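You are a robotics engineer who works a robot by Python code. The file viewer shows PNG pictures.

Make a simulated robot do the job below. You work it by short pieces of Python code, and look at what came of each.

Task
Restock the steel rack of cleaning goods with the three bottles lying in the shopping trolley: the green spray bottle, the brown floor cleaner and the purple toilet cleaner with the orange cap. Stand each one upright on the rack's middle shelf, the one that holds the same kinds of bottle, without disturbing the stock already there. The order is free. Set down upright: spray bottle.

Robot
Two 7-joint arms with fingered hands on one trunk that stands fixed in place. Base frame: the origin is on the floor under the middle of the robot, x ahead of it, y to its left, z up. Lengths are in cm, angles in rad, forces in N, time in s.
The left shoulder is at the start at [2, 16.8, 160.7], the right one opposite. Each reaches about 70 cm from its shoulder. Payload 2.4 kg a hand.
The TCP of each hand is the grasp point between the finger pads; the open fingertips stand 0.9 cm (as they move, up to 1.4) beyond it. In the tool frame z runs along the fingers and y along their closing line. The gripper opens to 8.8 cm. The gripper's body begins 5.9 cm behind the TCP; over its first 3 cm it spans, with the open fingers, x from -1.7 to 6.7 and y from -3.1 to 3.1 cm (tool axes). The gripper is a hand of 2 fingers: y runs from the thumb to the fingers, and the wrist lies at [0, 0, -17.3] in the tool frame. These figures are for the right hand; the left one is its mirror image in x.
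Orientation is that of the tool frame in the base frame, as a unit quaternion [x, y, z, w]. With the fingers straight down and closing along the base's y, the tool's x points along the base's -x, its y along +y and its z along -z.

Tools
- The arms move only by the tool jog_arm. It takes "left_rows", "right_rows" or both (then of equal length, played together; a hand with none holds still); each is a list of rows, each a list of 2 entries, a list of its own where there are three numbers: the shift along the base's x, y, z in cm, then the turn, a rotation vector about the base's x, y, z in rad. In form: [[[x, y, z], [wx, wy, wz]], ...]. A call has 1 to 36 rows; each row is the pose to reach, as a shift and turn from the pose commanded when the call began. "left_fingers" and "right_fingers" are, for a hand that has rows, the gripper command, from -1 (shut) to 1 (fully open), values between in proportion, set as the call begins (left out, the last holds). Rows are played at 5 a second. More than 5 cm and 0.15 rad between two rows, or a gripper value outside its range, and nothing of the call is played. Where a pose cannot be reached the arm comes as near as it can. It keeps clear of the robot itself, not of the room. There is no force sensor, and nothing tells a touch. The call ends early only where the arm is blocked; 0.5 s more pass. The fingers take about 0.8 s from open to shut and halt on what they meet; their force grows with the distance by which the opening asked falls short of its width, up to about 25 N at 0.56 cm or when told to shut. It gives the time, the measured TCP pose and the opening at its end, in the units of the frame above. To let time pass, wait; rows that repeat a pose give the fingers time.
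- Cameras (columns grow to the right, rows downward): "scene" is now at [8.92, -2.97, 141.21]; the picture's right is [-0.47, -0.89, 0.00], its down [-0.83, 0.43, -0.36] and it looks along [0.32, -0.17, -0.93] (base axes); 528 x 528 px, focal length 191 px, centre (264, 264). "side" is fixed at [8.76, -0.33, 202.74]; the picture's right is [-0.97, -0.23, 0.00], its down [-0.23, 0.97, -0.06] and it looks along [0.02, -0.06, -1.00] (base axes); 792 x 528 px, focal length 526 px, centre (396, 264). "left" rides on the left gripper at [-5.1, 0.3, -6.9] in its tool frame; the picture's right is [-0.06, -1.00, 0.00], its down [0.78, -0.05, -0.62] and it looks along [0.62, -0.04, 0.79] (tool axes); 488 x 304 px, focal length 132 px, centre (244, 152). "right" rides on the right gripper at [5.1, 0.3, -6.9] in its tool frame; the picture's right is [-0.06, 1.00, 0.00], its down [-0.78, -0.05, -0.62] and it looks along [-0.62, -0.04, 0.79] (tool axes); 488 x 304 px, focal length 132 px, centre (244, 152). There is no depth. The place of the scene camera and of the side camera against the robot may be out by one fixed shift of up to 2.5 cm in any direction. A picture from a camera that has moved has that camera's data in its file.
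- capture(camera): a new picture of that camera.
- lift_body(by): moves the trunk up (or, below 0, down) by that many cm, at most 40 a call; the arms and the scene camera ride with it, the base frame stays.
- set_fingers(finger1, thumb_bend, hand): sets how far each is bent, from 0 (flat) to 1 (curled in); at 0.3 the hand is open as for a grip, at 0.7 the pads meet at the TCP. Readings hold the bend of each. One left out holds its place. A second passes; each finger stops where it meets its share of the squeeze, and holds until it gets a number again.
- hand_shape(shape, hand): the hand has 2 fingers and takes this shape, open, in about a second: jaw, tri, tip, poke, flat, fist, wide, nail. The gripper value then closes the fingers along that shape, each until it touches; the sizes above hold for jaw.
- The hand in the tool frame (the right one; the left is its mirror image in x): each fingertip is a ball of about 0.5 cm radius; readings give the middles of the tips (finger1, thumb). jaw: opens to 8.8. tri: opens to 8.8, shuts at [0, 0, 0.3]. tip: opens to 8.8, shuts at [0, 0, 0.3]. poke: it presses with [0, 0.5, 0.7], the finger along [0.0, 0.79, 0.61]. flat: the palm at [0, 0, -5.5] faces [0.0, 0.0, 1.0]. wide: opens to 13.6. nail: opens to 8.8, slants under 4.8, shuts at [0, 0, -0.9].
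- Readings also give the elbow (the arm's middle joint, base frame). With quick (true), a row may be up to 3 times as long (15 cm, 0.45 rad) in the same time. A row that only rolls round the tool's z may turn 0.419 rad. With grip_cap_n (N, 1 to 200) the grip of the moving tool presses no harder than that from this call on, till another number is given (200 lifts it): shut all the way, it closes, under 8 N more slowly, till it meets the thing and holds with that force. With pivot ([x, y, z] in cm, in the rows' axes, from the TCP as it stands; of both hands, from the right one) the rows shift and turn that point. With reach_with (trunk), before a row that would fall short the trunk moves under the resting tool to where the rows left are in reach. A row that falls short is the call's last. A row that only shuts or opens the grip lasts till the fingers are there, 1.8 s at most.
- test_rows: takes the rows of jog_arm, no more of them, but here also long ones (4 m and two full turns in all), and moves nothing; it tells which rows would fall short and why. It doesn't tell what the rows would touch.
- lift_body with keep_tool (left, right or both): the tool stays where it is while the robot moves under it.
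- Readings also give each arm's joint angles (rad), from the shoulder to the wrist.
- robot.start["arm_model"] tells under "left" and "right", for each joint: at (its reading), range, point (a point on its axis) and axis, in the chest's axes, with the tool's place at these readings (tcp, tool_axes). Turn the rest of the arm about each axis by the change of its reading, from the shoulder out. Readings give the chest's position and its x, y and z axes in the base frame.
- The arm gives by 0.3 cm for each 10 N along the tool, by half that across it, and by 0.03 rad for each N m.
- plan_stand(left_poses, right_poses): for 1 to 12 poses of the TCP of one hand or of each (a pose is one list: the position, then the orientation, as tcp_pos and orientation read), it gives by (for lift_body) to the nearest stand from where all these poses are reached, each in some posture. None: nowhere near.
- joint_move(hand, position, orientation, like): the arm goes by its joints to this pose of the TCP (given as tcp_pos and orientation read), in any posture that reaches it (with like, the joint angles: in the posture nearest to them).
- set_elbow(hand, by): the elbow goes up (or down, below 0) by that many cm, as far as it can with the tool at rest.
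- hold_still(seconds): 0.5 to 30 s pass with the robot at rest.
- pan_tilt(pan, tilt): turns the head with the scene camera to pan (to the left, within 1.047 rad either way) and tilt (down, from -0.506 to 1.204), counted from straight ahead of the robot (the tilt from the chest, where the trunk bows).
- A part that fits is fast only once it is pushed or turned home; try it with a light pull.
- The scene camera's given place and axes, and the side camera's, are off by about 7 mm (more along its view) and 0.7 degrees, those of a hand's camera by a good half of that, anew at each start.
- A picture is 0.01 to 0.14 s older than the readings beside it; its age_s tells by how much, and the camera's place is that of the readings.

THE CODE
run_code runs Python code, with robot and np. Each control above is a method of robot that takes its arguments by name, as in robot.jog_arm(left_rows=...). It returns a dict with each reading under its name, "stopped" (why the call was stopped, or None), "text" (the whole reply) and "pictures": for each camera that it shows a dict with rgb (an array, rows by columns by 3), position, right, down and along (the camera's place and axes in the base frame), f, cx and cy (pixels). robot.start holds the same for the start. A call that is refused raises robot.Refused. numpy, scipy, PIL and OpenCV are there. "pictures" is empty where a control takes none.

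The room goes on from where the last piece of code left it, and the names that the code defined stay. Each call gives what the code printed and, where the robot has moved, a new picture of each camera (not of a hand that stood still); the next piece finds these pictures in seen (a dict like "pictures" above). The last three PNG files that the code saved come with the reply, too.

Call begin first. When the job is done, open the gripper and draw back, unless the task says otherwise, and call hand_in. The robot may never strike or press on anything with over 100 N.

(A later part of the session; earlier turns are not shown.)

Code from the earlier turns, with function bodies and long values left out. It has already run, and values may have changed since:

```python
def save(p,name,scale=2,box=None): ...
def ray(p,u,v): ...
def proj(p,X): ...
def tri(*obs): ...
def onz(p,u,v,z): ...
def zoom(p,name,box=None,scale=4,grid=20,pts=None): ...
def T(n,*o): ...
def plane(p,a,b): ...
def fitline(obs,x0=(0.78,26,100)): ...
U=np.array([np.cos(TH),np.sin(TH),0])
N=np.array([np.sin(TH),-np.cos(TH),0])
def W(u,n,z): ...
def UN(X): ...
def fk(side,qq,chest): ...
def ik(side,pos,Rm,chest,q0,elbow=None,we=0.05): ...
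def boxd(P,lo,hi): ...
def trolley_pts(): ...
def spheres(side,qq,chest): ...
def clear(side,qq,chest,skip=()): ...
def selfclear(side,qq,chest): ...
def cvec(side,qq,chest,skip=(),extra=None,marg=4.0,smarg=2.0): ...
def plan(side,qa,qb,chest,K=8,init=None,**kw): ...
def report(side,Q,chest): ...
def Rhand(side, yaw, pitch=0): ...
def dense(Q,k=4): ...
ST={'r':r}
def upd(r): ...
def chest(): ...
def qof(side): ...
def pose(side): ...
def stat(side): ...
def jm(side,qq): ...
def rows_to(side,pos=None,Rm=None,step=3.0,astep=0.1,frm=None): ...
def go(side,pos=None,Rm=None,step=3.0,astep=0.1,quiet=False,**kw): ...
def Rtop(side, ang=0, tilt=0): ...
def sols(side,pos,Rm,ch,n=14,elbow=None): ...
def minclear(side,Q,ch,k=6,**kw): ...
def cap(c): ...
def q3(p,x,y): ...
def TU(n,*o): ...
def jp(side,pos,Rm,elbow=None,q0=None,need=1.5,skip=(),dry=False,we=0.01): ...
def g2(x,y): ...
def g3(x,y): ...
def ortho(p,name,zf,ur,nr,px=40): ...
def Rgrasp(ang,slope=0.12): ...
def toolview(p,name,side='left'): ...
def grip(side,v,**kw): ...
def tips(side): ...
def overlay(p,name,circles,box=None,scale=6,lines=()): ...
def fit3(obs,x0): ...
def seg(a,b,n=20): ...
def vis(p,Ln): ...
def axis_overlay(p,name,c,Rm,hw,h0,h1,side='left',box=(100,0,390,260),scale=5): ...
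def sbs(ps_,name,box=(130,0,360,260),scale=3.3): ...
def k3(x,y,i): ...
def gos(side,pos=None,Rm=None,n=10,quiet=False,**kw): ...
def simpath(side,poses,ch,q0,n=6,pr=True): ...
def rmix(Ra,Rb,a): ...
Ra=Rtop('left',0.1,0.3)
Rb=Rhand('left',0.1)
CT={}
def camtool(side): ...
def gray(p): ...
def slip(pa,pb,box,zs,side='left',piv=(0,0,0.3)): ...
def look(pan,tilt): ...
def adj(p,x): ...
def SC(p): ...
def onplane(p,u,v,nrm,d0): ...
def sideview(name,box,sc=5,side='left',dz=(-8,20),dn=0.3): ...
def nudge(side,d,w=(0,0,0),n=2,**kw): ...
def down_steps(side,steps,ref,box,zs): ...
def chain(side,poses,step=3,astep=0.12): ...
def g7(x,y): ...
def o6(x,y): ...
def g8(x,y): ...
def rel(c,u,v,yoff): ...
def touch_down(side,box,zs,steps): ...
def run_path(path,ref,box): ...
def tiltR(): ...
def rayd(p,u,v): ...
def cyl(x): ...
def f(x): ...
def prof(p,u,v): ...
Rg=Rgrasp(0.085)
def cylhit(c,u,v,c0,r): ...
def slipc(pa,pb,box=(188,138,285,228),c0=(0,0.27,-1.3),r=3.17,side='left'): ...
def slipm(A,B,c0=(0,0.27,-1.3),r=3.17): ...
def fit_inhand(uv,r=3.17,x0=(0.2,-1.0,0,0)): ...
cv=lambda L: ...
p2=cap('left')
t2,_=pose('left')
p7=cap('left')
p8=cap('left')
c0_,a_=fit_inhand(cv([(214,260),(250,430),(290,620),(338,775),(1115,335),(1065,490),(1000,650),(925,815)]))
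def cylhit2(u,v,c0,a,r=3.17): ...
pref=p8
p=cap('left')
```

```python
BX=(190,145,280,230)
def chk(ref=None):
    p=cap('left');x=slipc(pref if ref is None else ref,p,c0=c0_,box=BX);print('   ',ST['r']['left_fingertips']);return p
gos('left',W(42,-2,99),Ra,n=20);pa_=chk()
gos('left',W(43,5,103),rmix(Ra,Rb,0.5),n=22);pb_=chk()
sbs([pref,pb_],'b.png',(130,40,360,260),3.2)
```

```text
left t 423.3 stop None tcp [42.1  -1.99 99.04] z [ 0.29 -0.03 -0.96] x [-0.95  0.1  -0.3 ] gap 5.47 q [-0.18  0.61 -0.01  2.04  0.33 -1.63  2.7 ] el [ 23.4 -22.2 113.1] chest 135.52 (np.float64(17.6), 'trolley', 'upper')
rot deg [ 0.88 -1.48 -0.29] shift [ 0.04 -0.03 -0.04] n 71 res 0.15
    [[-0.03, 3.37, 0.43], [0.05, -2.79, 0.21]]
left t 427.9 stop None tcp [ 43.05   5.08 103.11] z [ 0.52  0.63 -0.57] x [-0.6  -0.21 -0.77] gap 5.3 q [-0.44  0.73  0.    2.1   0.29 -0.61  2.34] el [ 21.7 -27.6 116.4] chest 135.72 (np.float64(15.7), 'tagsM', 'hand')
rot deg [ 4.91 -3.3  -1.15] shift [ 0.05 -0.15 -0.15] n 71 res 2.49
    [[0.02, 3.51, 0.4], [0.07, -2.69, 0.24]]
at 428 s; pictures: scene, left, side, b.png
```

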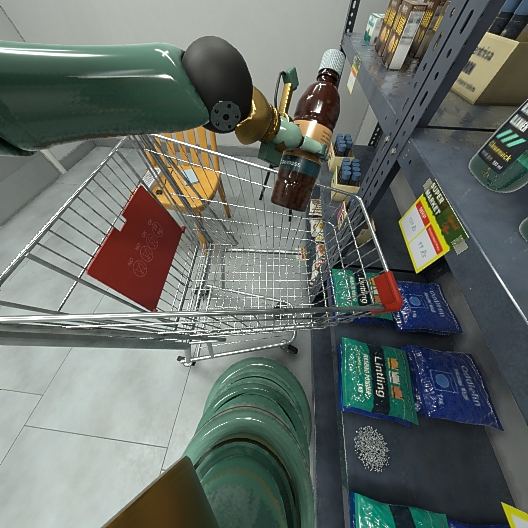

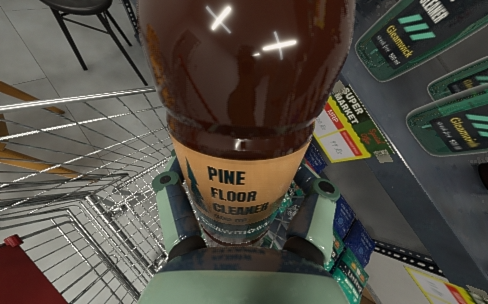

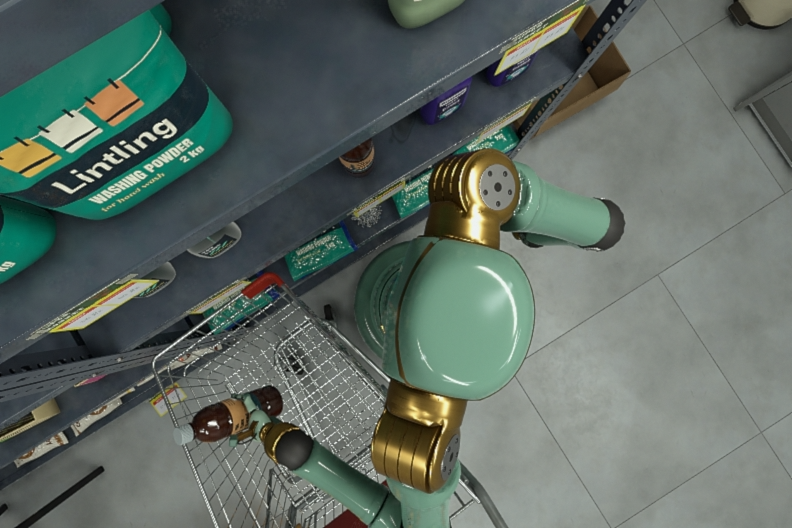

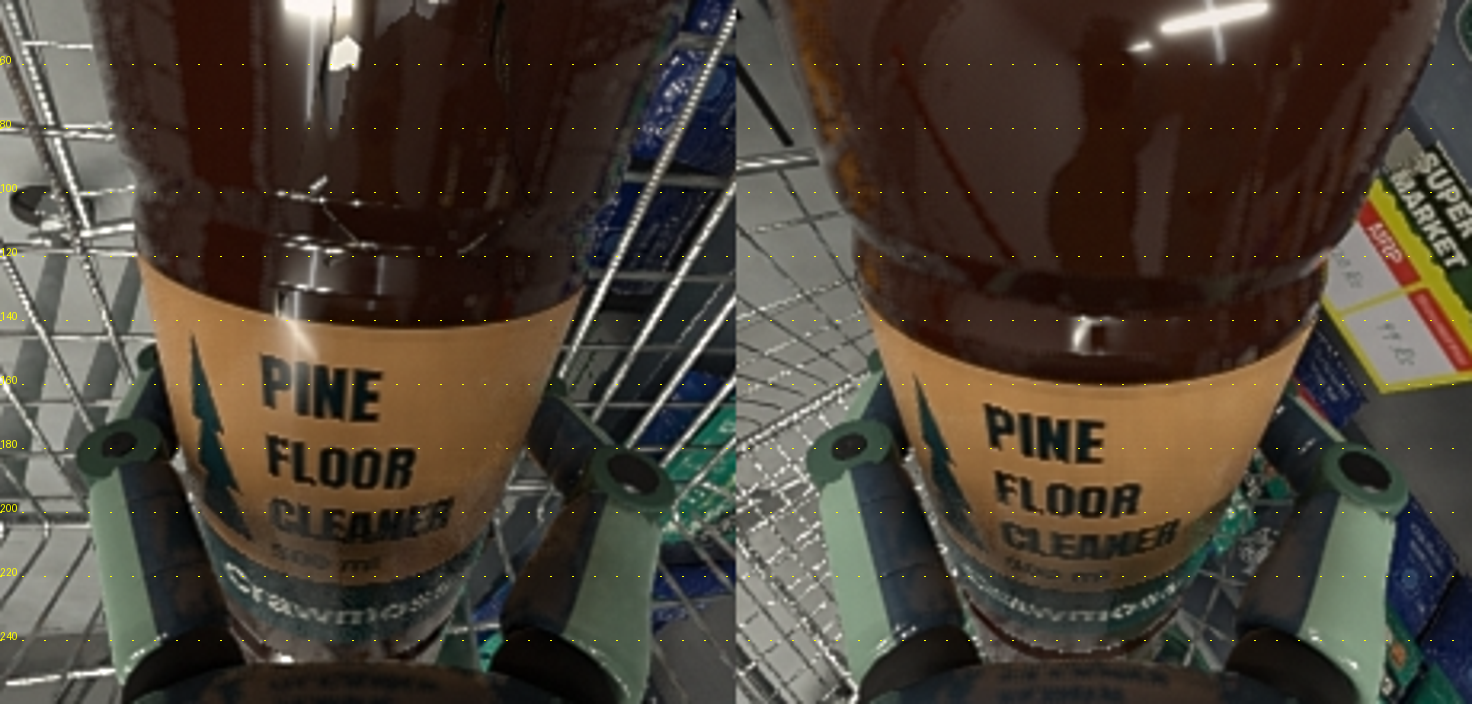

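```python
Rb2=Rhand('left',0.1,0.2)
gos('left',W(43.5,7,106),rmix(Ra,Rb2,0.8),n=16);pc_=chk(pb_)
gos('left',W(43,9,109),Rb2,n=14);pd_=chk(pc_)
upd(robot.hold_still(seconds=1.5));pe_=chk(pd_)
sbs([pb_,pe_],'b.png',(130,40,360,260),3.2)
look(0.6,0.45)
zoom(pe_,'a.png',(140,80,350,260),6.5,grid=10)
```

```text
left t 431.4 stop None tcp [ 43.47   6.91 105.93] z [ 0.31  0.87 -0.38] x [-0.27 -0.3  -0.91] gap 5.3 q [-0.4   1.1  -0.19  1.95  0.44 -0.03  2.18] el [ 28.8 -28.8 123. ] chest 135.72 (np.float64(16.6), 'tagsM', 'hand')
rot deg [ 0.12 -1.5   0.07] shift [ 0.06  0.   -0.03] n 57 res 0.15
    [[0.02, 3.38, 0.45], [0.07, -2.69, 0.24]]
left t 434.4 stop None tcp [ 42.92   8.98 108.94] z [ 0.09  0.98 -0.19] x [-0.01 -0.19 -0.98] gap 5.25 q [-0.13  1.23 -0.49  1.82  0.31  0.37  2.21] el [ 32.3 -27.2 125. ] chest 135.72 (np.float64(17.2), 'mid', 'hand')
rot deg [ 0.73 -1.05 -0.14] shift [ 0.05  0.02 -0.08] n 62 res 0.14
    [[0.02, 3.38, 0.45], [0.07, -2.69, 0.24]]
rot deg [ 0.08  0.16 -0.22] shift [ 0.04 -0.    0.01] n 53 res 0.06
    [[0.02, 3.38, 0.45], [0.07, -2.69, 0.24]]
at 437 s; pictures: scene, left, side, b.png, a.png
```

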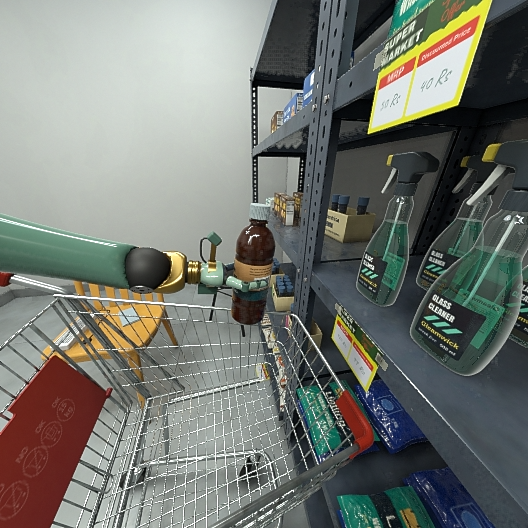

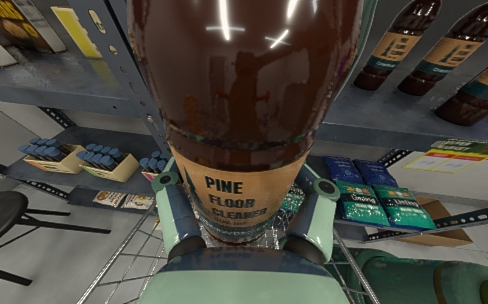

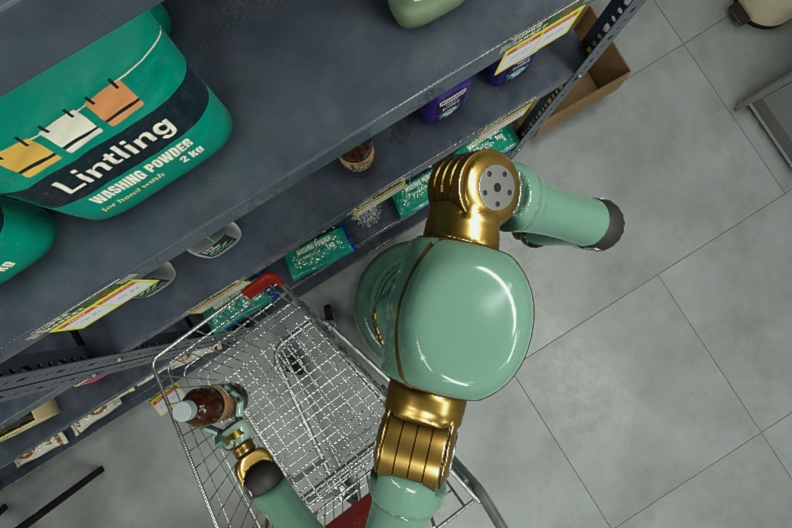

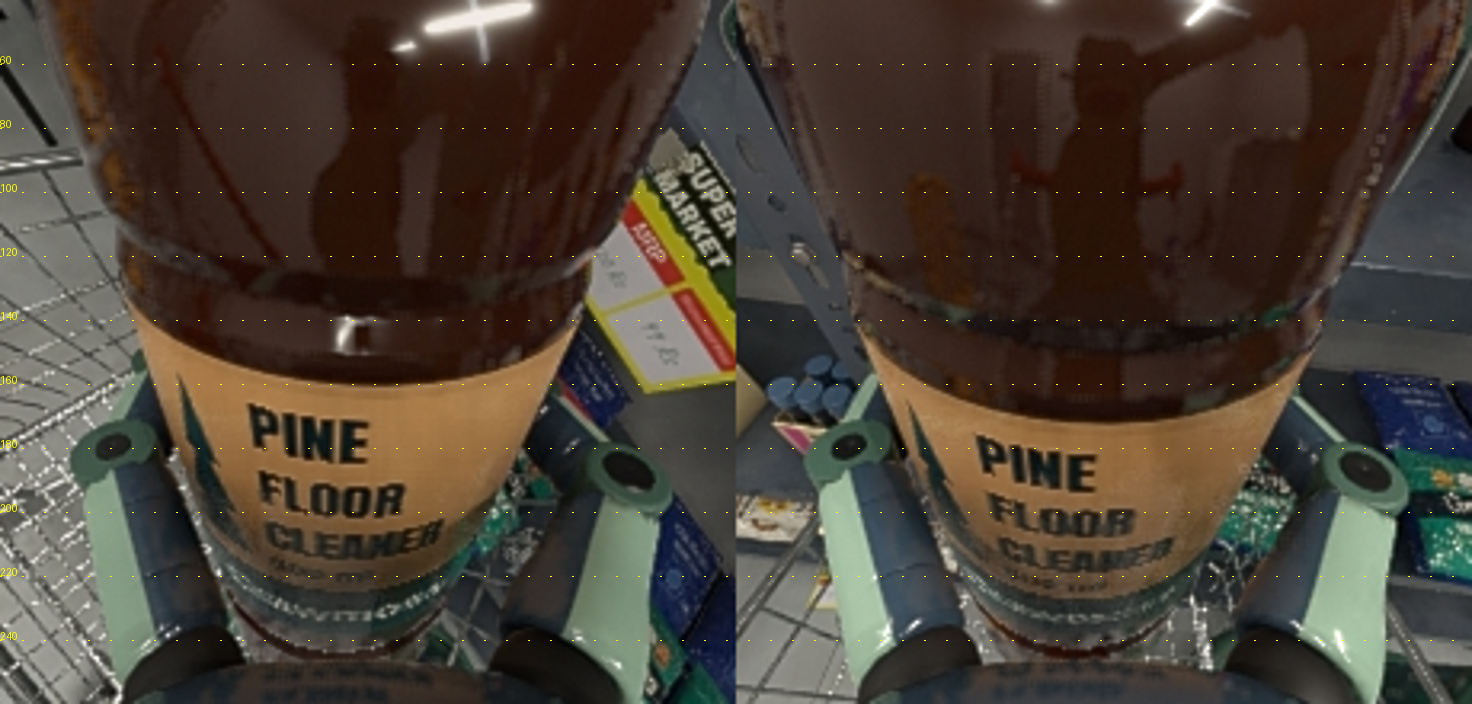

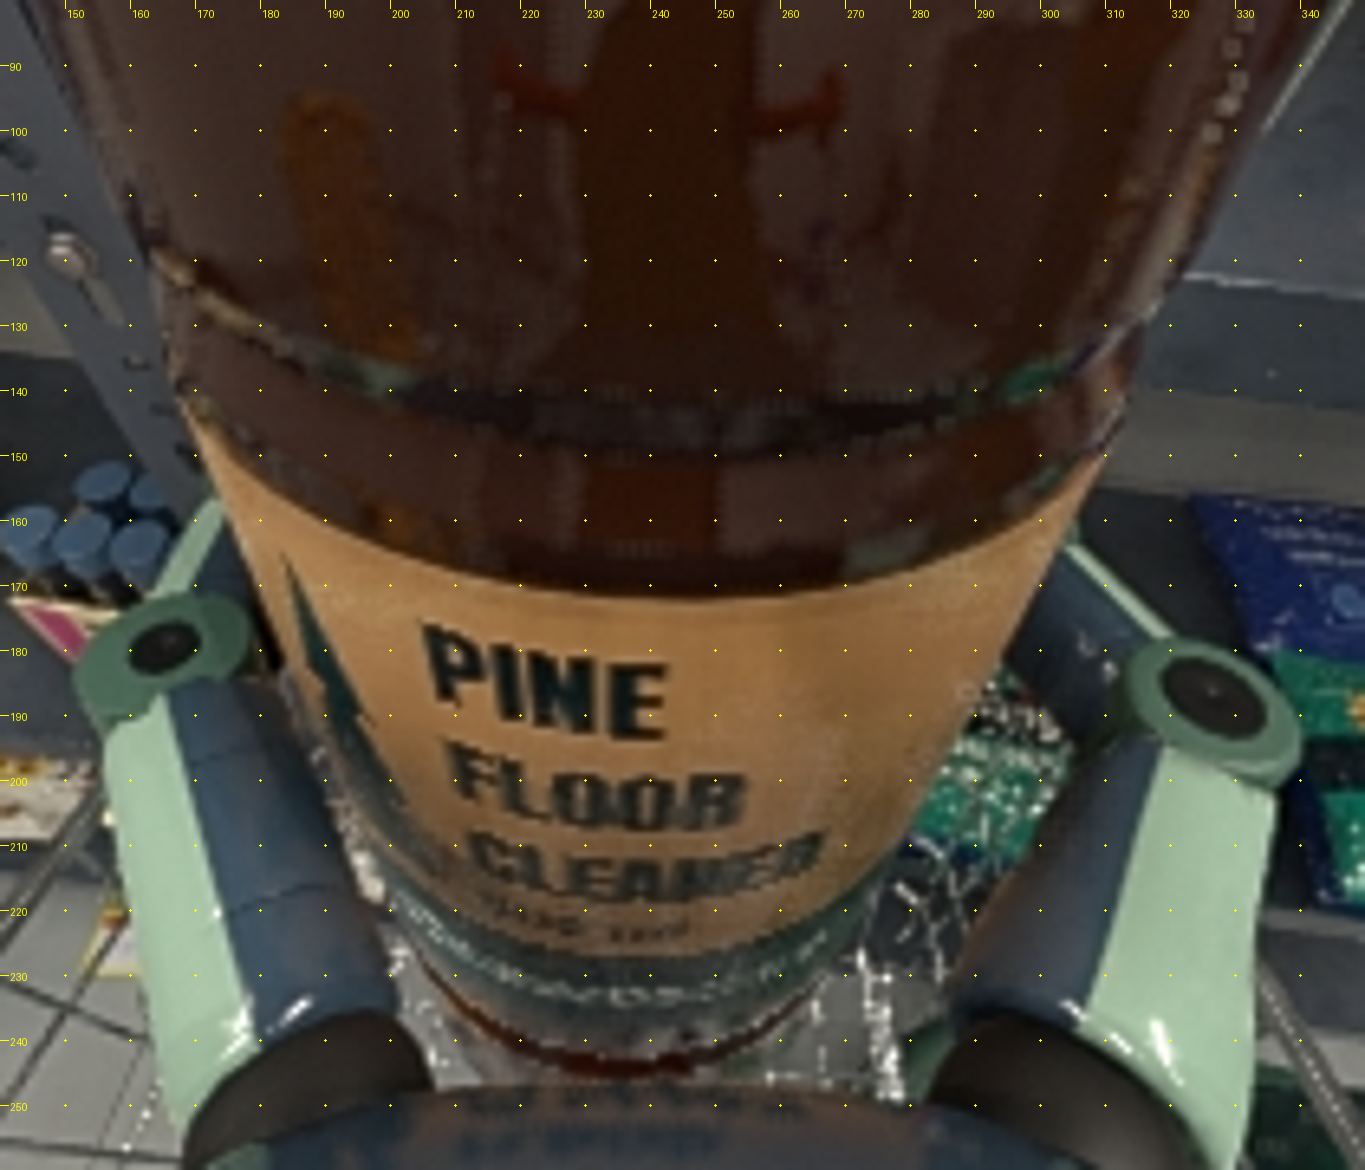

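```python
c0_,a_=fit_inhand(cv([(180,410),(230,520),(275,640),(335,770),(1105,455),(1050,560),(1000,660),(915,825)]))
for nm,(u,v) in zip(['label top','orange bottom','label bottom'],cv([(680,598),(635,955),(630,1035)])): print(nm,cylhit2(u,v,c0_,a_))
t,Rm=pose('left');up=-(Rm@a_);print('axis world',UN(up),'centre',UN(t+Rm@c0_))
def bottle_lines(t,Rm,cam,hb=-9.0,ht=11.6,r=3.17):
    up=-(Rm@a_);cc=t+Rm@c0_;w=np.cross(up,cc-cam['position']);w/=np.linalg.norm(w)
    e1=w;e2=np.cross(up,w)
    ring=lambda h,r:[cc+up*h+r*(np.cos(x)*e1+np.sin(x)*e2) for x in np.linspace(0,2*np.pi,25)]
    L=[[cc+up*hb,cc+up*ht],[cc+up*hb+w*r,cc+up*5+w*r],[cc+up*hb-w*r,cc+up*5-w*r]]
    for rg in (ring(hb,r*0.9),ring(ht,1.35)): L+=[[rg[i],rg[i+1]] for i in range(24)]
    return L
cs=SC(cap('scene'));overlay(cs,'a.png',[(x,0.5) for x in tips('left')],(190,190,320,340),7,lines=bottle_lines(t,Rm,cs))
```

```text
y,z [ 0.19 -0.94] dy,dz deg [-0.7  3.8] 0.02
label top (array([-2.58,  0.08, -4.29]), np.float64(-2.794175074379432))
orange bottom (array([ 1.66,  0.15, -4.01]), np.float64(1.4531171470104522))
label bottom (array([ 3.69,  0.13, -3.87]), np.float64(3.4879176898704456))
axis world [0.02 0.13 0.99] centre [ 43.03   8.03 109.12]
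at 437 s; pictures: a.png
```

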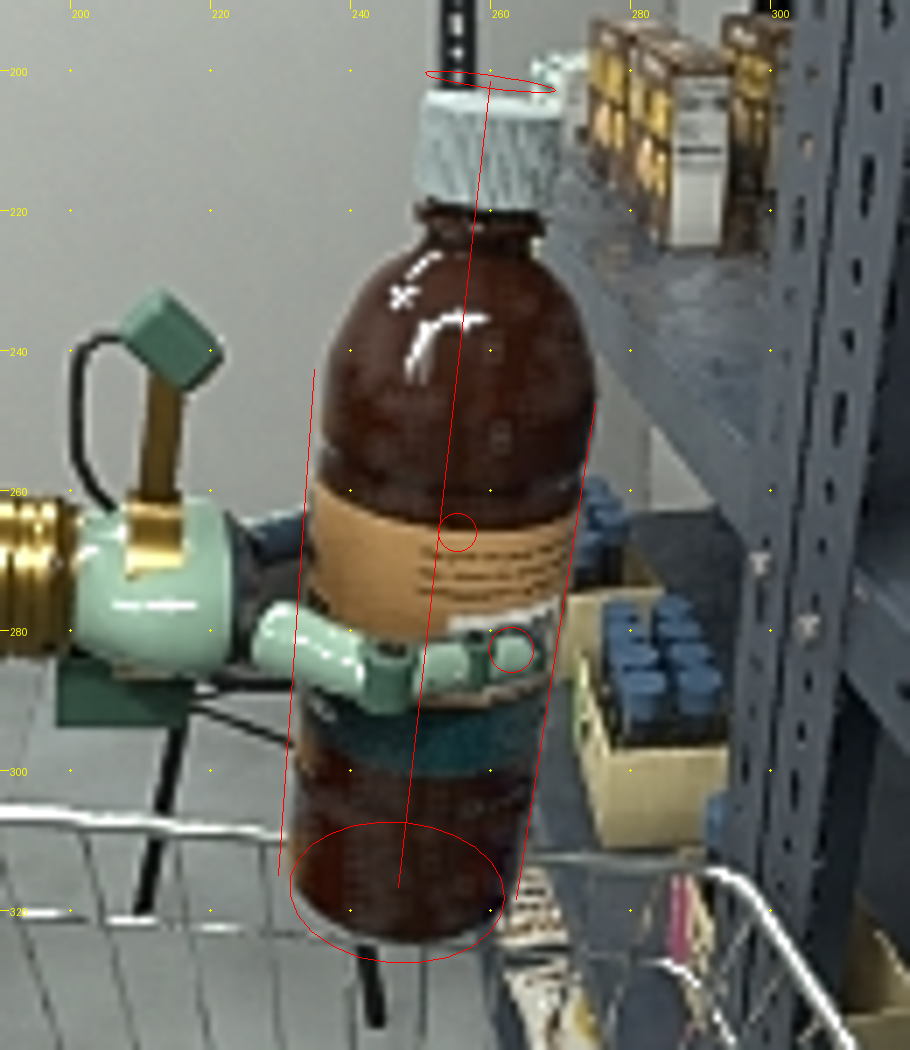

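```python
pit=0.075
gos('left',W(42,12,112),Rhand('left',0.05,pit),n=12);pf_=chk(pe_)
t,Rm=pose('left');print('axis world',UN(-(Rm@a_)))
cs=SC(cap('scene'));overlay(cs,'a.png',[(x,0.5) for x in tips('left')],(200,170,350,340),6,lines=bottle_lines(t,Rm,cs,hb=-8.6,ht=11.3))
q=qof('left');ch=chest()
for P,yw in [((30,17,112),0),((22,20,112),-0.2),((14.5,22,112),-0.35),((13,28,112),-0.15),((11.7,34.3,112),0),((11.7,34.3,109),0)]:
    q,e=ik('left',W(*P),Rhand('left',yw,pit),ch,q);print(P,q,round(e,2),clear('left',q,ch))
```

```text
left t 440.1 stop None tcp [ 42.07  12.04 111.94] z [ 0.05  1.   -0.08] x [-0.   -0.08 -1.  ] gap 5.23 q [-0.03  1.17 -0.51  1.85  0.29  0.38  2.22] el [ 32.1 -26.4 123.8] chest 135.62 (np.float64(16.1), 'postL', 'hand')
rot deg [-0.84 -0.46 -1.09] shift [-0.08  0.01 -0.04] n 58 res 0.46
    [[0.02, 3.38, 0.45], [0.07, -2.69, 0.24]]
axis world [0.01 0.01 1.  ]
(30, 17, 112) [-0.12  0.92 -0.54  2.14  0.16  0.03  2.07] 0.0 (np.float64(13.2), 'mid', 'hand')
(22, 20, 112) [ 0.08  0.86 -0.86  2.19  0.14 -0.03  2.03] 0.0 (np.float64(9.9), 'sprayF', 'hand')
(14.5, 22, 112) [ 0.21  0.73 -1.08  2.2   0.12 -0.12  1.97] 0.0 (np.float64(8.8), 'sprayF', 'hand')
(13, 28, 112) [ 0.09  0.38 -0.96  2.08 -0.08 -0.34  1.94] 0.0 (np.float64(5.3), 'brownF', 'hand')
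(11.7, 34.3, 112) [ 0.05  0.04 -0.9   1.86 -0.28 -0.39  1.91] 0.0 (np.float64(3.5), 'brownF', 'hand')
(11.7, 34.3, 109) [ 0.01  0.03 -0.87  1.76 -0.31 -0.27  1.91] 0.0 (np.float64(3.5), 'brownF', 'hand')
at 440 s; pictures: scene, left, side, a.png
```

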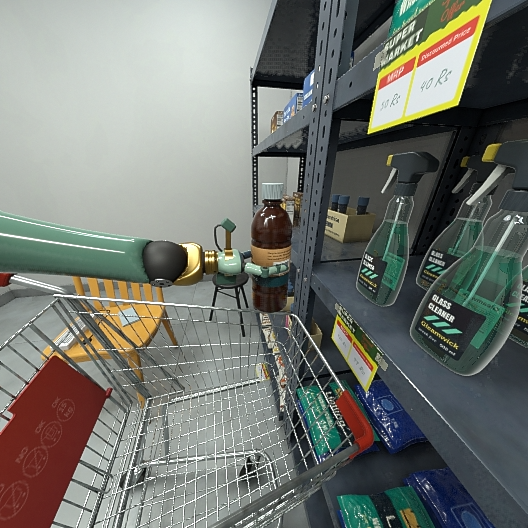

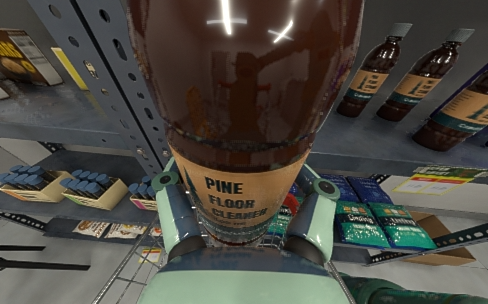

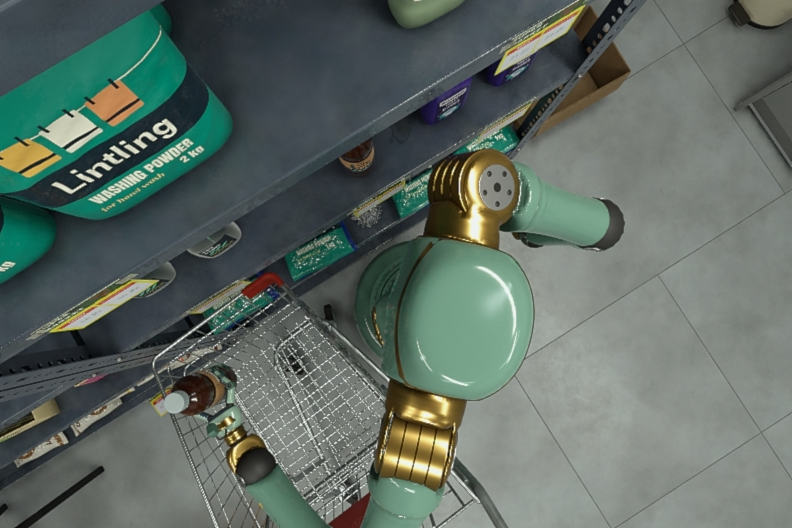

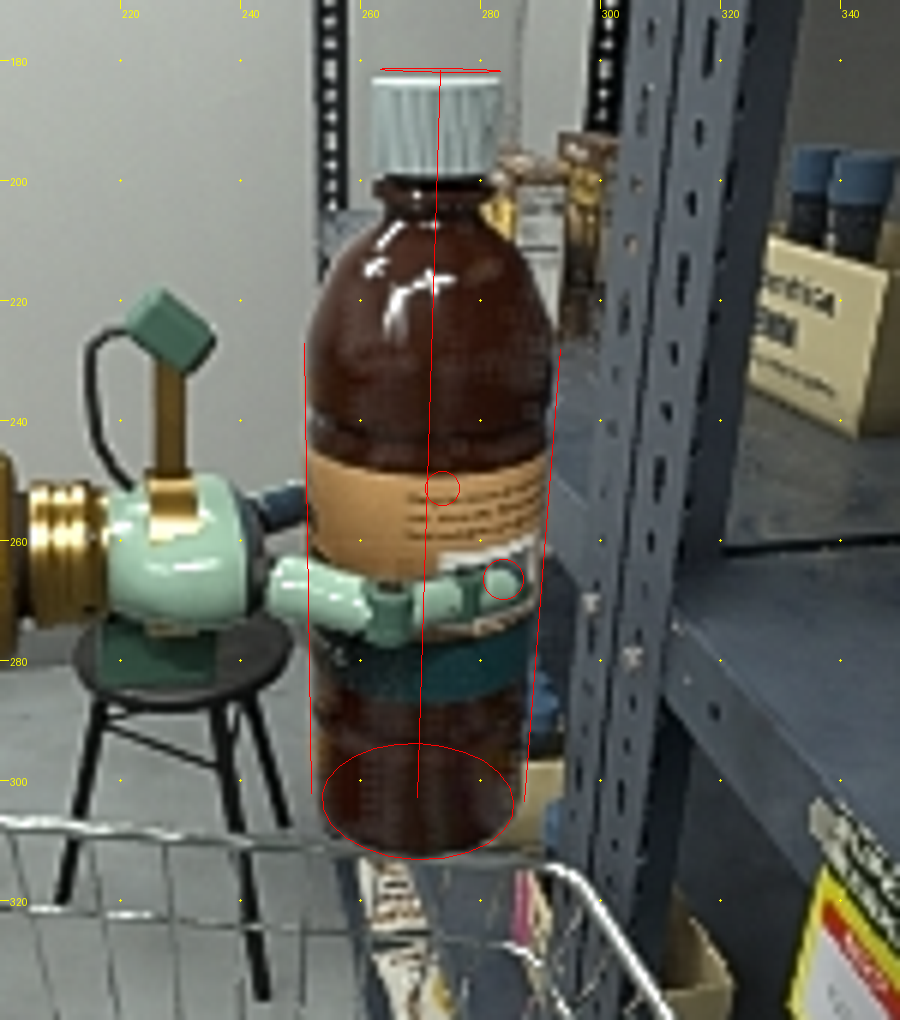

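```python
look(-0.6,1.05)
gos('left',W(30,17,112.3),Rhand('left',0,pit),n=14);pg_=chk(pf_)
gos('left',W(14.5,22,112.3),Rhand('left',-0.35,pit),n=18);ph_=chk(pf_)
look(-0.6,0.7)
```

```text
left t 445.1 stop None tcp [ 30.03  17.01 112.28] z [ 0.    1.   -0.07] x [-0.   -0.07 -1.  ] gap 5.21 q [-0.13  0.92 -0.52  2.17  0.23  0.01  2.  ] el [ 28.2 -24.9 118. ] chest 135.62 (np.float64(13.7), 'sprayF', 'hand')
rot deg [-0.96 -0.92 -0.8 ] shift [ 0.02  0.04 -0.04] n 29 res 0.16
    [[0.02, 3.38, 0.45], [0.07, -2.69, 0.24]]
left t 448.9 stop None tcp [ 14.28  22.23 112.33] z [-0.35  0.94 -0.08] x [ 0.03 -0.07 -1.  ] gap 5.14 q [ 0.22  0.73 -1.08  2.23  0.15 -0.15  1.93] el [ 28.9 -17.7 114.5] chest 135.5 (np.float64(8.8), 'sprayF', 'hand')
rot deg [ -9.11 -17.35  -4.37] shift [-2.77  0.03 -1.1 ] n 29 res 6.38
    [[0.02, 3.38, 0.45], [0.07, -2.69, 0.24]]
at 450 s; pictures: scene, left, side
```

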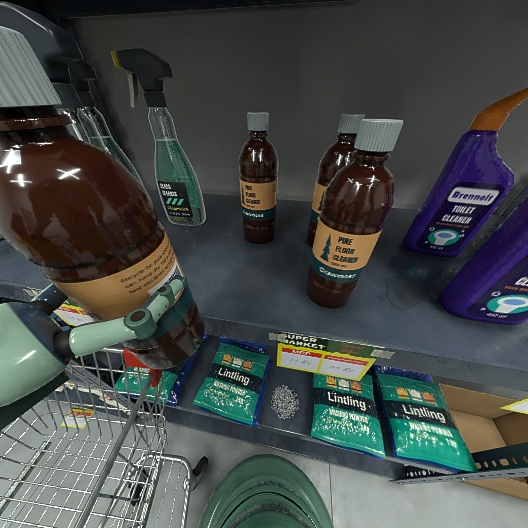

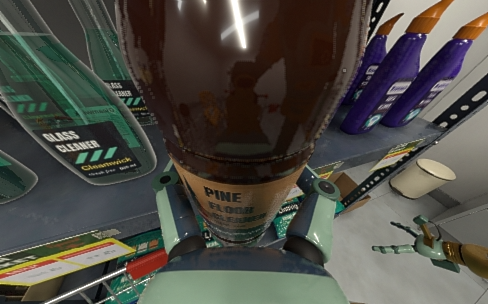

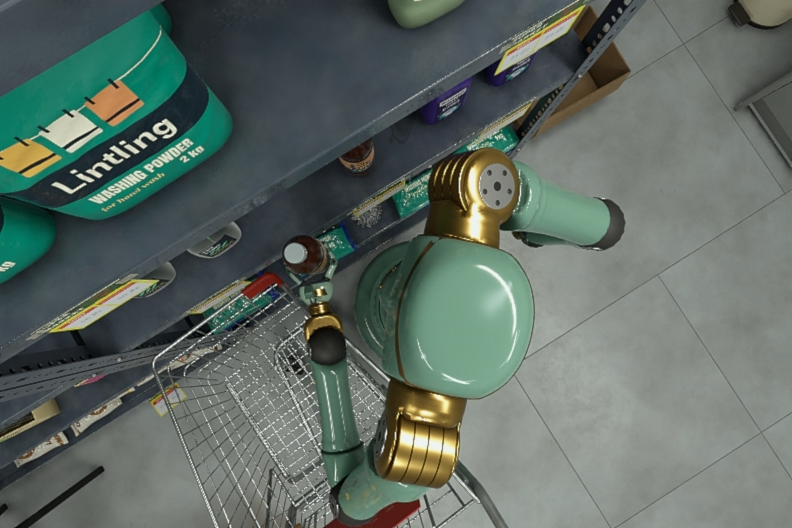

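```python
sbs([pf_,ph_],'b.png',(130,100,360,260),3.2)
zoom(ph_,'a.png',(140,80,350,260),6.5,grid=10)
cs=SC(cap('scene'));t,Rm=pose('left')
tg=W(11.4,33.3,100.8)
ring=[tg+3.1*(np.cos(x)*U+np.sin(x)*N) for x in np.linspace(0,2*np.pi,25)]
overlay(cs,'c.png',[(x,0.5) for x in tips('left')],(0,0,420,420),2.6,lines=bottle_lines(t,Rm,cs,hb=-8.6,ht=11.1)+[[ring[i],ring[i+1]] for i in range(24)])
```

```text
at 450 s; pictures: b.png, a.png, c.png
```

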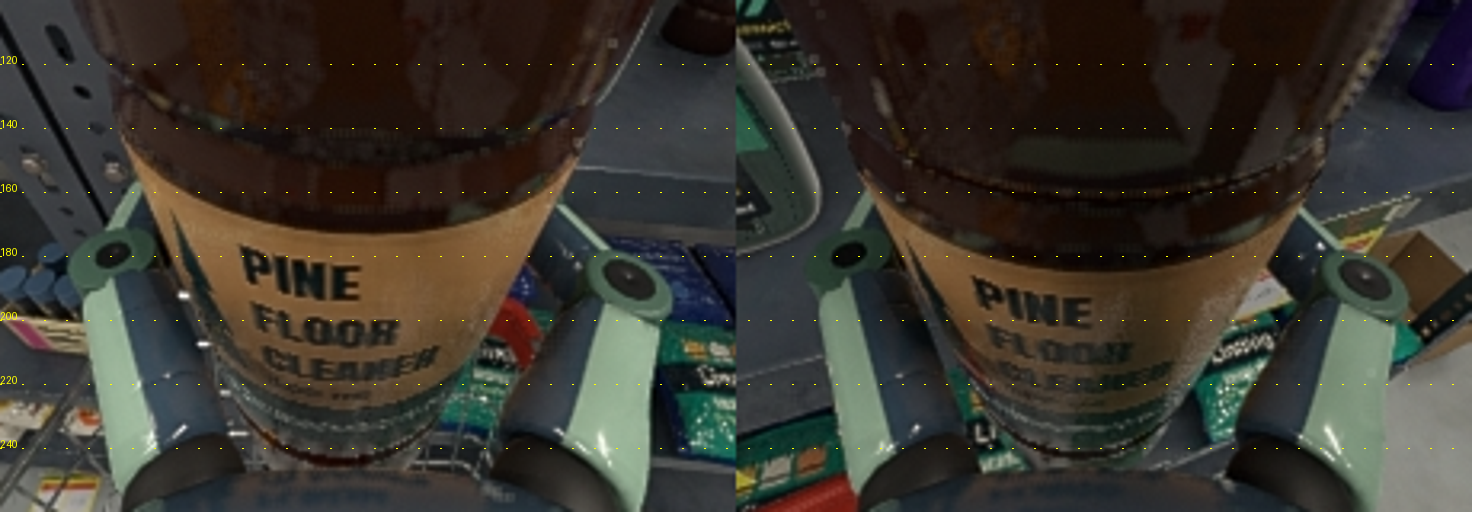

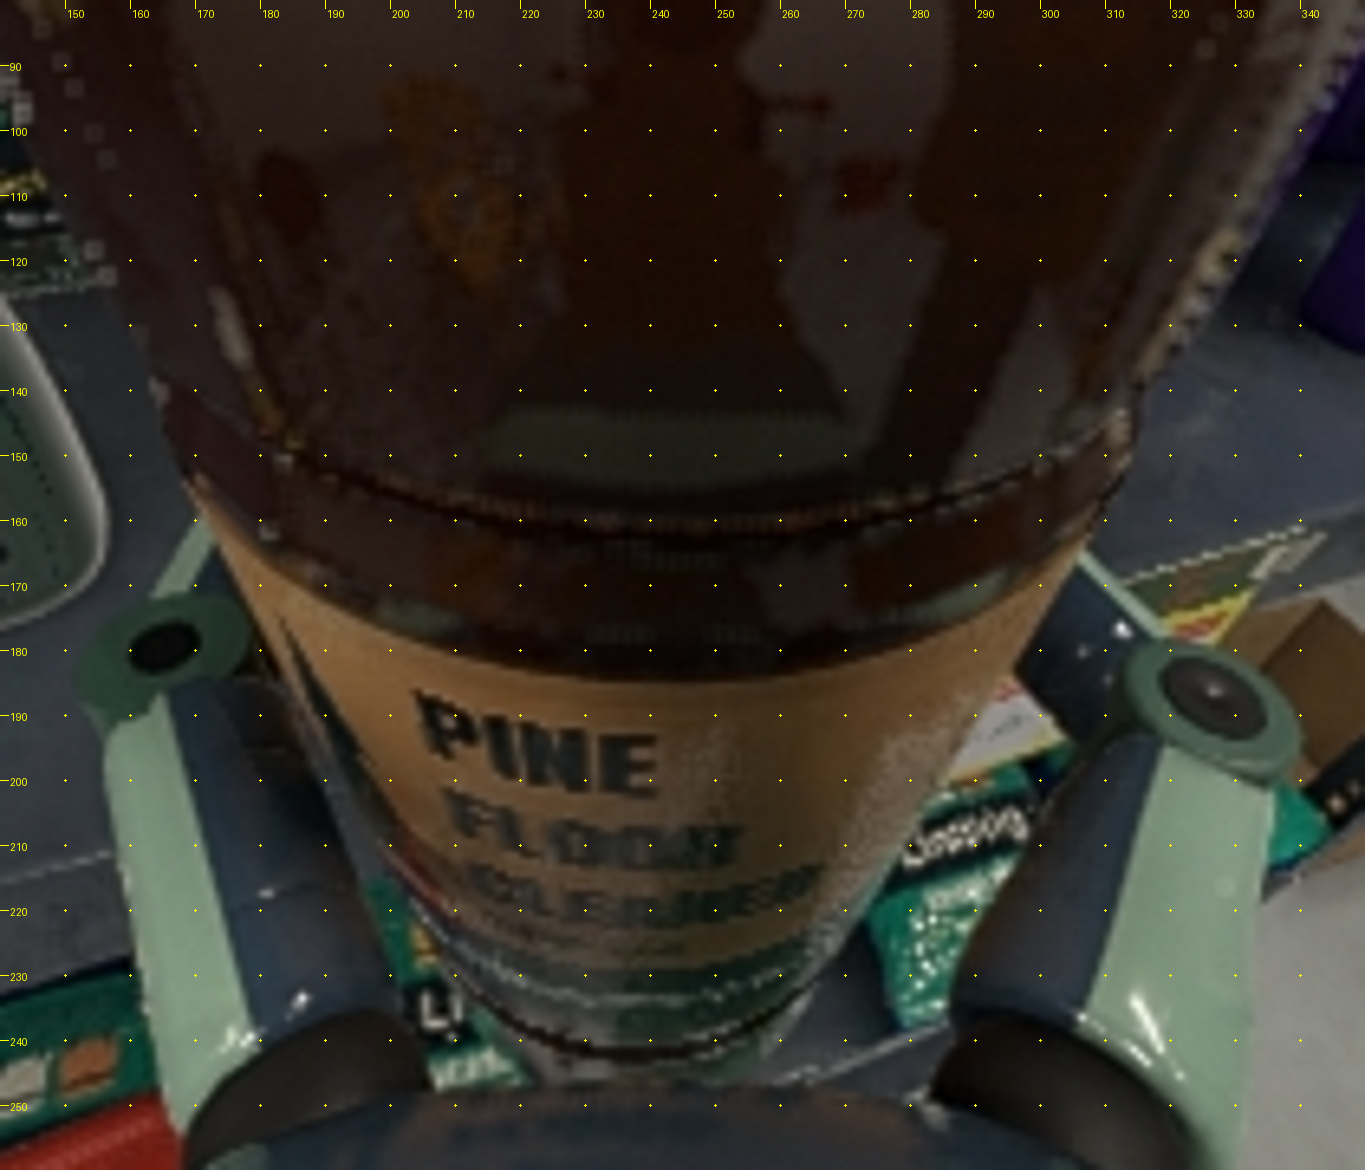

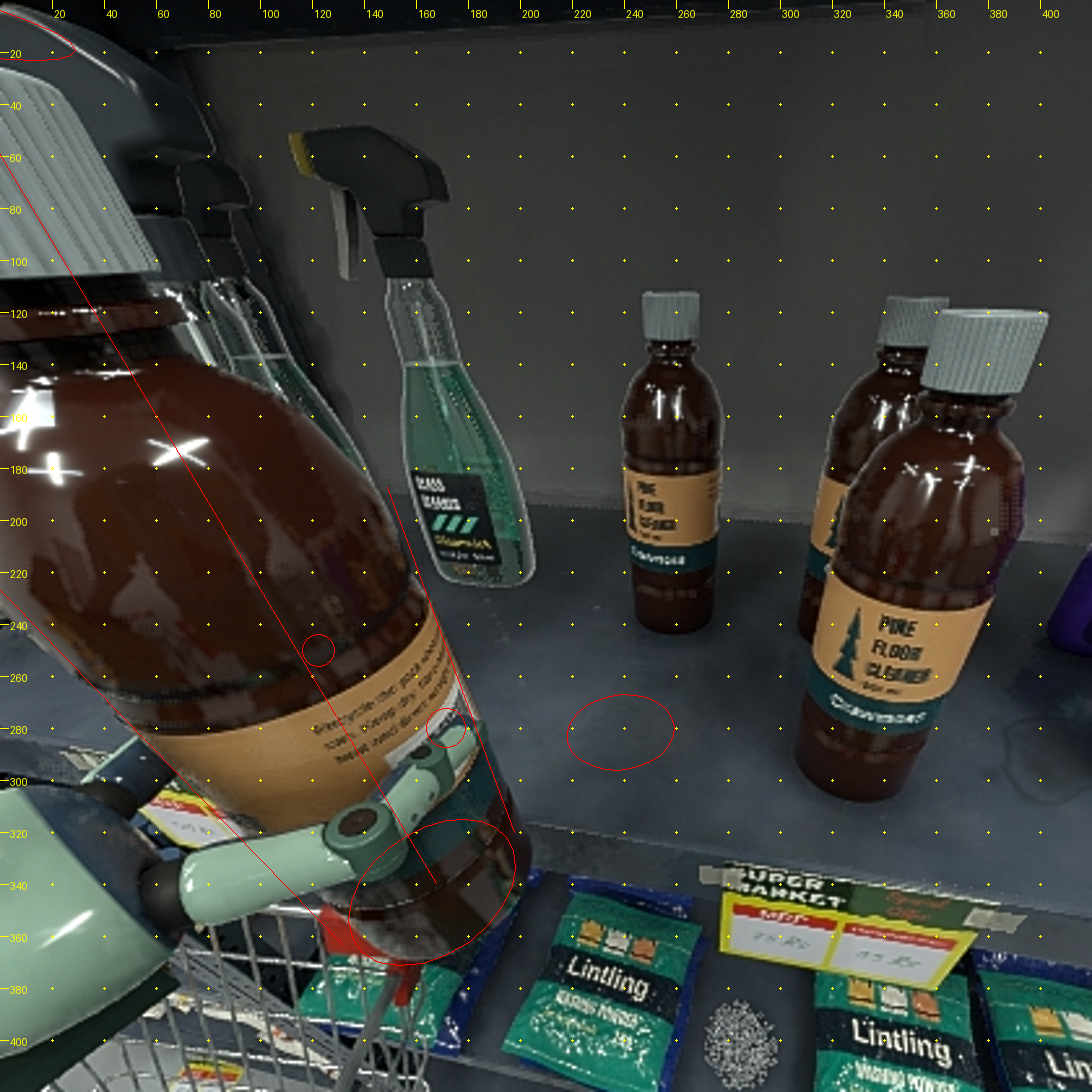

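```python
c0_,a_=fit_inhand(cv([(187,480),(240,590),(290,690),(345,790),(1080,548),(1015,660),(950,770),(895,860)]))
def labtop(p):
    im=np.asarray(p['rgb']).astype(float)[:,238:252].mean(1);s=im[:,1]  # green channel
    v=np.arange(130,215);g=(s[v+2]+s[v+1]-s[v-1]-s[v-2])*((im[v+2,0]-im[v+2,2])>20)
    k=v[g.argmax()];w=np.clip(np.diff(s)[k-2:k+2],0,None);return float((np.arange(k-1,k+3)*w).sum()/w.sum())
for p in (pref,pb_,pe_,pf_,pg_,ph_): print(round(labtop(p),1),end=' ')
def tilt_from(v):
    # pivot at finger contact (x=0,z=0.25); label top 2.85 along axis, surface 4.3 behind the pivot
    best=None
    for th in np.radians(np.arange(-10,25,0.1)):
        a=np.array([np.cos(th),0,np.sin(th)]);nn=np.array([np.sin(th),0,-np.cos(th)])
        X=np.array([0,0.1,0.25])-a*2.85+nn*4.3;e=abs(proj(CT['left'],X)[1]-v)
        if best is None or e<best[0]:best=(e,th)
    return best[1]
print([round(np.degrees(tilt_from(labtop(p))),1) for p in (pref,pb_,pe_,pf_,pg_,ph_)])
```

```text
y,z [ 0.17 -1.03] dy,dz deg [-0.9  6.8] 0.013
142.3 160.4 172.2 173.1 177.6 184.8 [np.float64(-5.2), np.float64(0.5), np.float64(4.3), np.float64(4.6), np.float64(6.1), np.float64(8.5)]
at 450 s; pictures: none, as the robot has not moved
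```

```python
def tilt(p): return np.radians(4.3+(labtop(p)-173)*0.28)
look(-0.6,0.8)
gos('left',W(11.5,34.4,111.9),Rhand('left',-0.05,0.15),n=20)
p=cap('left');th=tilt(p);print(labtop(p),np.degrees(th))
a_=np.array([np.cos(th),-0.013,np.sin(th)]);t,Rm=pose('left');print('axis',UN(-(Rm@a_)),'centre',UN(t+Rm@c0_))
cs=SC(cap('scene'))
overlay(cs,'c.png',[(x,0.5) for x in tips('left')],(120,30,400,330),4,lines=bottle_lines(t,Rm,cs,hb=-8.6,ht=11.1)+[[ring[i],ring[i+1]] for i in range(24)])
```

```text
left t 456.1 stop None tcp [ 11.56  34.17 112.05] z [-0.06  0.99 -0.15] x [ 0.01 -0.15 -0.99] gap 5.09 q [ 0.15  0.1  -0.96  1.92 -0.17 -0.52  1.9 ] el [ 17.6  -6.7 109. ] chest 135.54 (np.float64(3.2), 'brownF', 'hand')
189.84022346368715 9.015262569832403
axis [ 0.01 -0.    1.  ] centre [ 11.79  33.17 112.21]
at 456 s; pictures: scene, left, side, c.png
```

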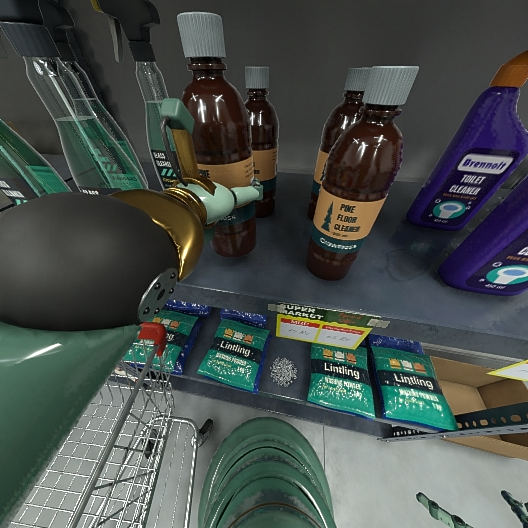

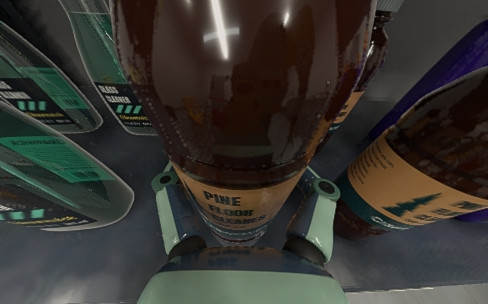

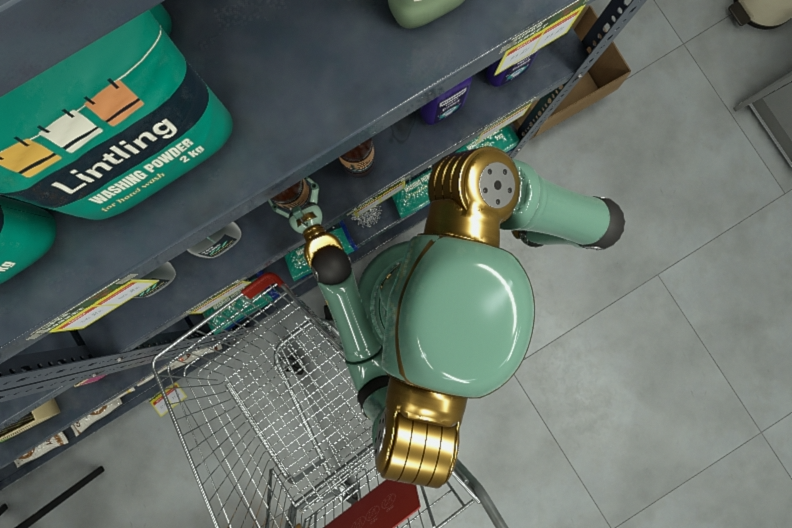

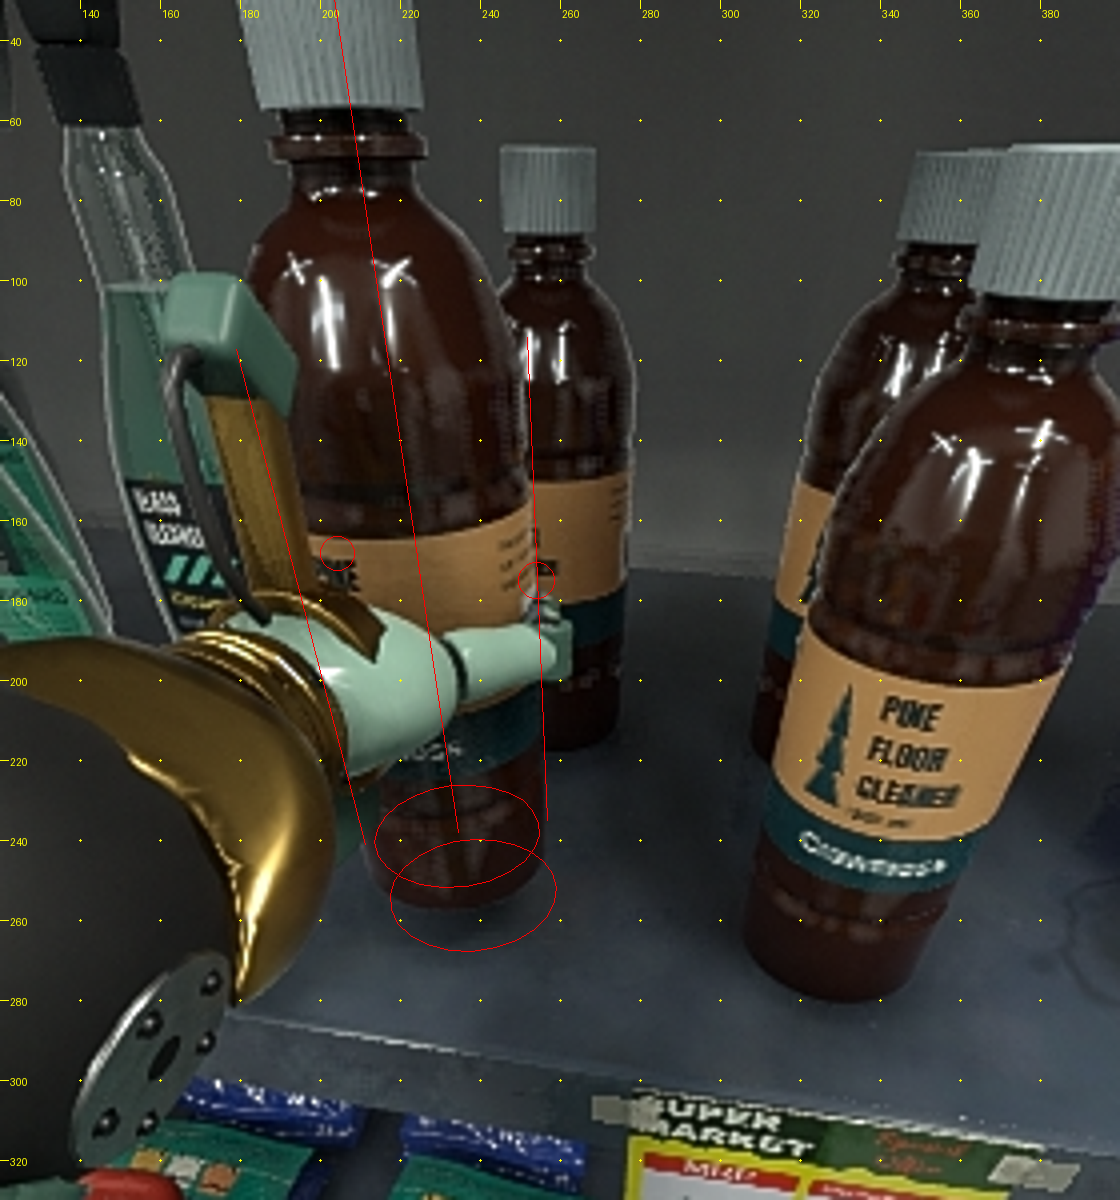

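```python
zc=pose('left')[0][2];ref=cap('left');v0=labtop(ref)
for dz in [0.9,0.4,0.3,0.3,0.3,0.3,0.3,0.3,0.3]:
    r=nudge('left',(0,0,-dz));zc-=dz;t,Rm=pose('left');p=cap('left');v=labtop(p)
    print('cmd %.2f z %.2f pitch %.3f gap %.2f label %.1f'%(zc,t[2],Rm[2,2],r['left_finger_gap'],v),r['stopped'],end=' | ');slipc(ref,p,c0=c0_,box=(195,185,280,232))
    if t[2]-zc>0.3 or r['stopped'] or v<v0-3: print('touch');break
cs=SC(cap('scene'))
overlay(cs,'c.png',[(x,0.5) for x in tips('left')],(150,20,400,320),4,lines=bottle_lines(t,Rm,cs,hb=-8.6,ht=11.1)+[[ring[i],ring[i+1]] for i in range(24)])
```

```text
cmd 111.15 z 111.17 pitch -0.153 gap 5.09 label 190.5 None | rot deg [ 0.12 -0.43  0.2 ] shift [-0. -0. -0.] n 55 res 0.09
cmd 110.75 z 110.62 pitch -0.153 gap 5.09 label 190.6 None | rot deg [-0.04 -0.44 -0.01] shift [-0.03  0.   -0.01] n 55 res 0.08
cmd 110.45 z 110.30 pitch -0.153 gap 5.09 label 190.5 None | rot deg [-0.03 -0.36 -0.09] shift [-0.03  0.   -0.01] n 55 res 0.09
cmd 110.15 z 110.08 pitch -0.153 gap 5.09 label 190.6 None | rot deg [-0.56 -0.87 -0.1 ] shift [-0.09  0.03 -0.02] n 53 res 0.18
cmd 109.85 z 109.80 pitch -0.151 gap 5.09 label 190.7 None | rot deg [ 0.   -0.53 -0.01] shift [-0.  0. -0.] n 55 res 0.08
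cmd 109.55 z 109.64 pitch -0.150 gap 5.09 label 190.3 None | rot deg [ 0.03  0.14 -0.1 ] shift [ 0.02 -0.    0.  ] n 55 res 0.07
cmd 109.25 z 109.59 pitch -0.147 gap 5.09 label 189.5 None | rot deg [-0.16  0.24  0.65] shift [ 0.   -0.01  0.01] n 55 res 0.11
touch
at 461 s; pictures: scene, left, side, c.png
```

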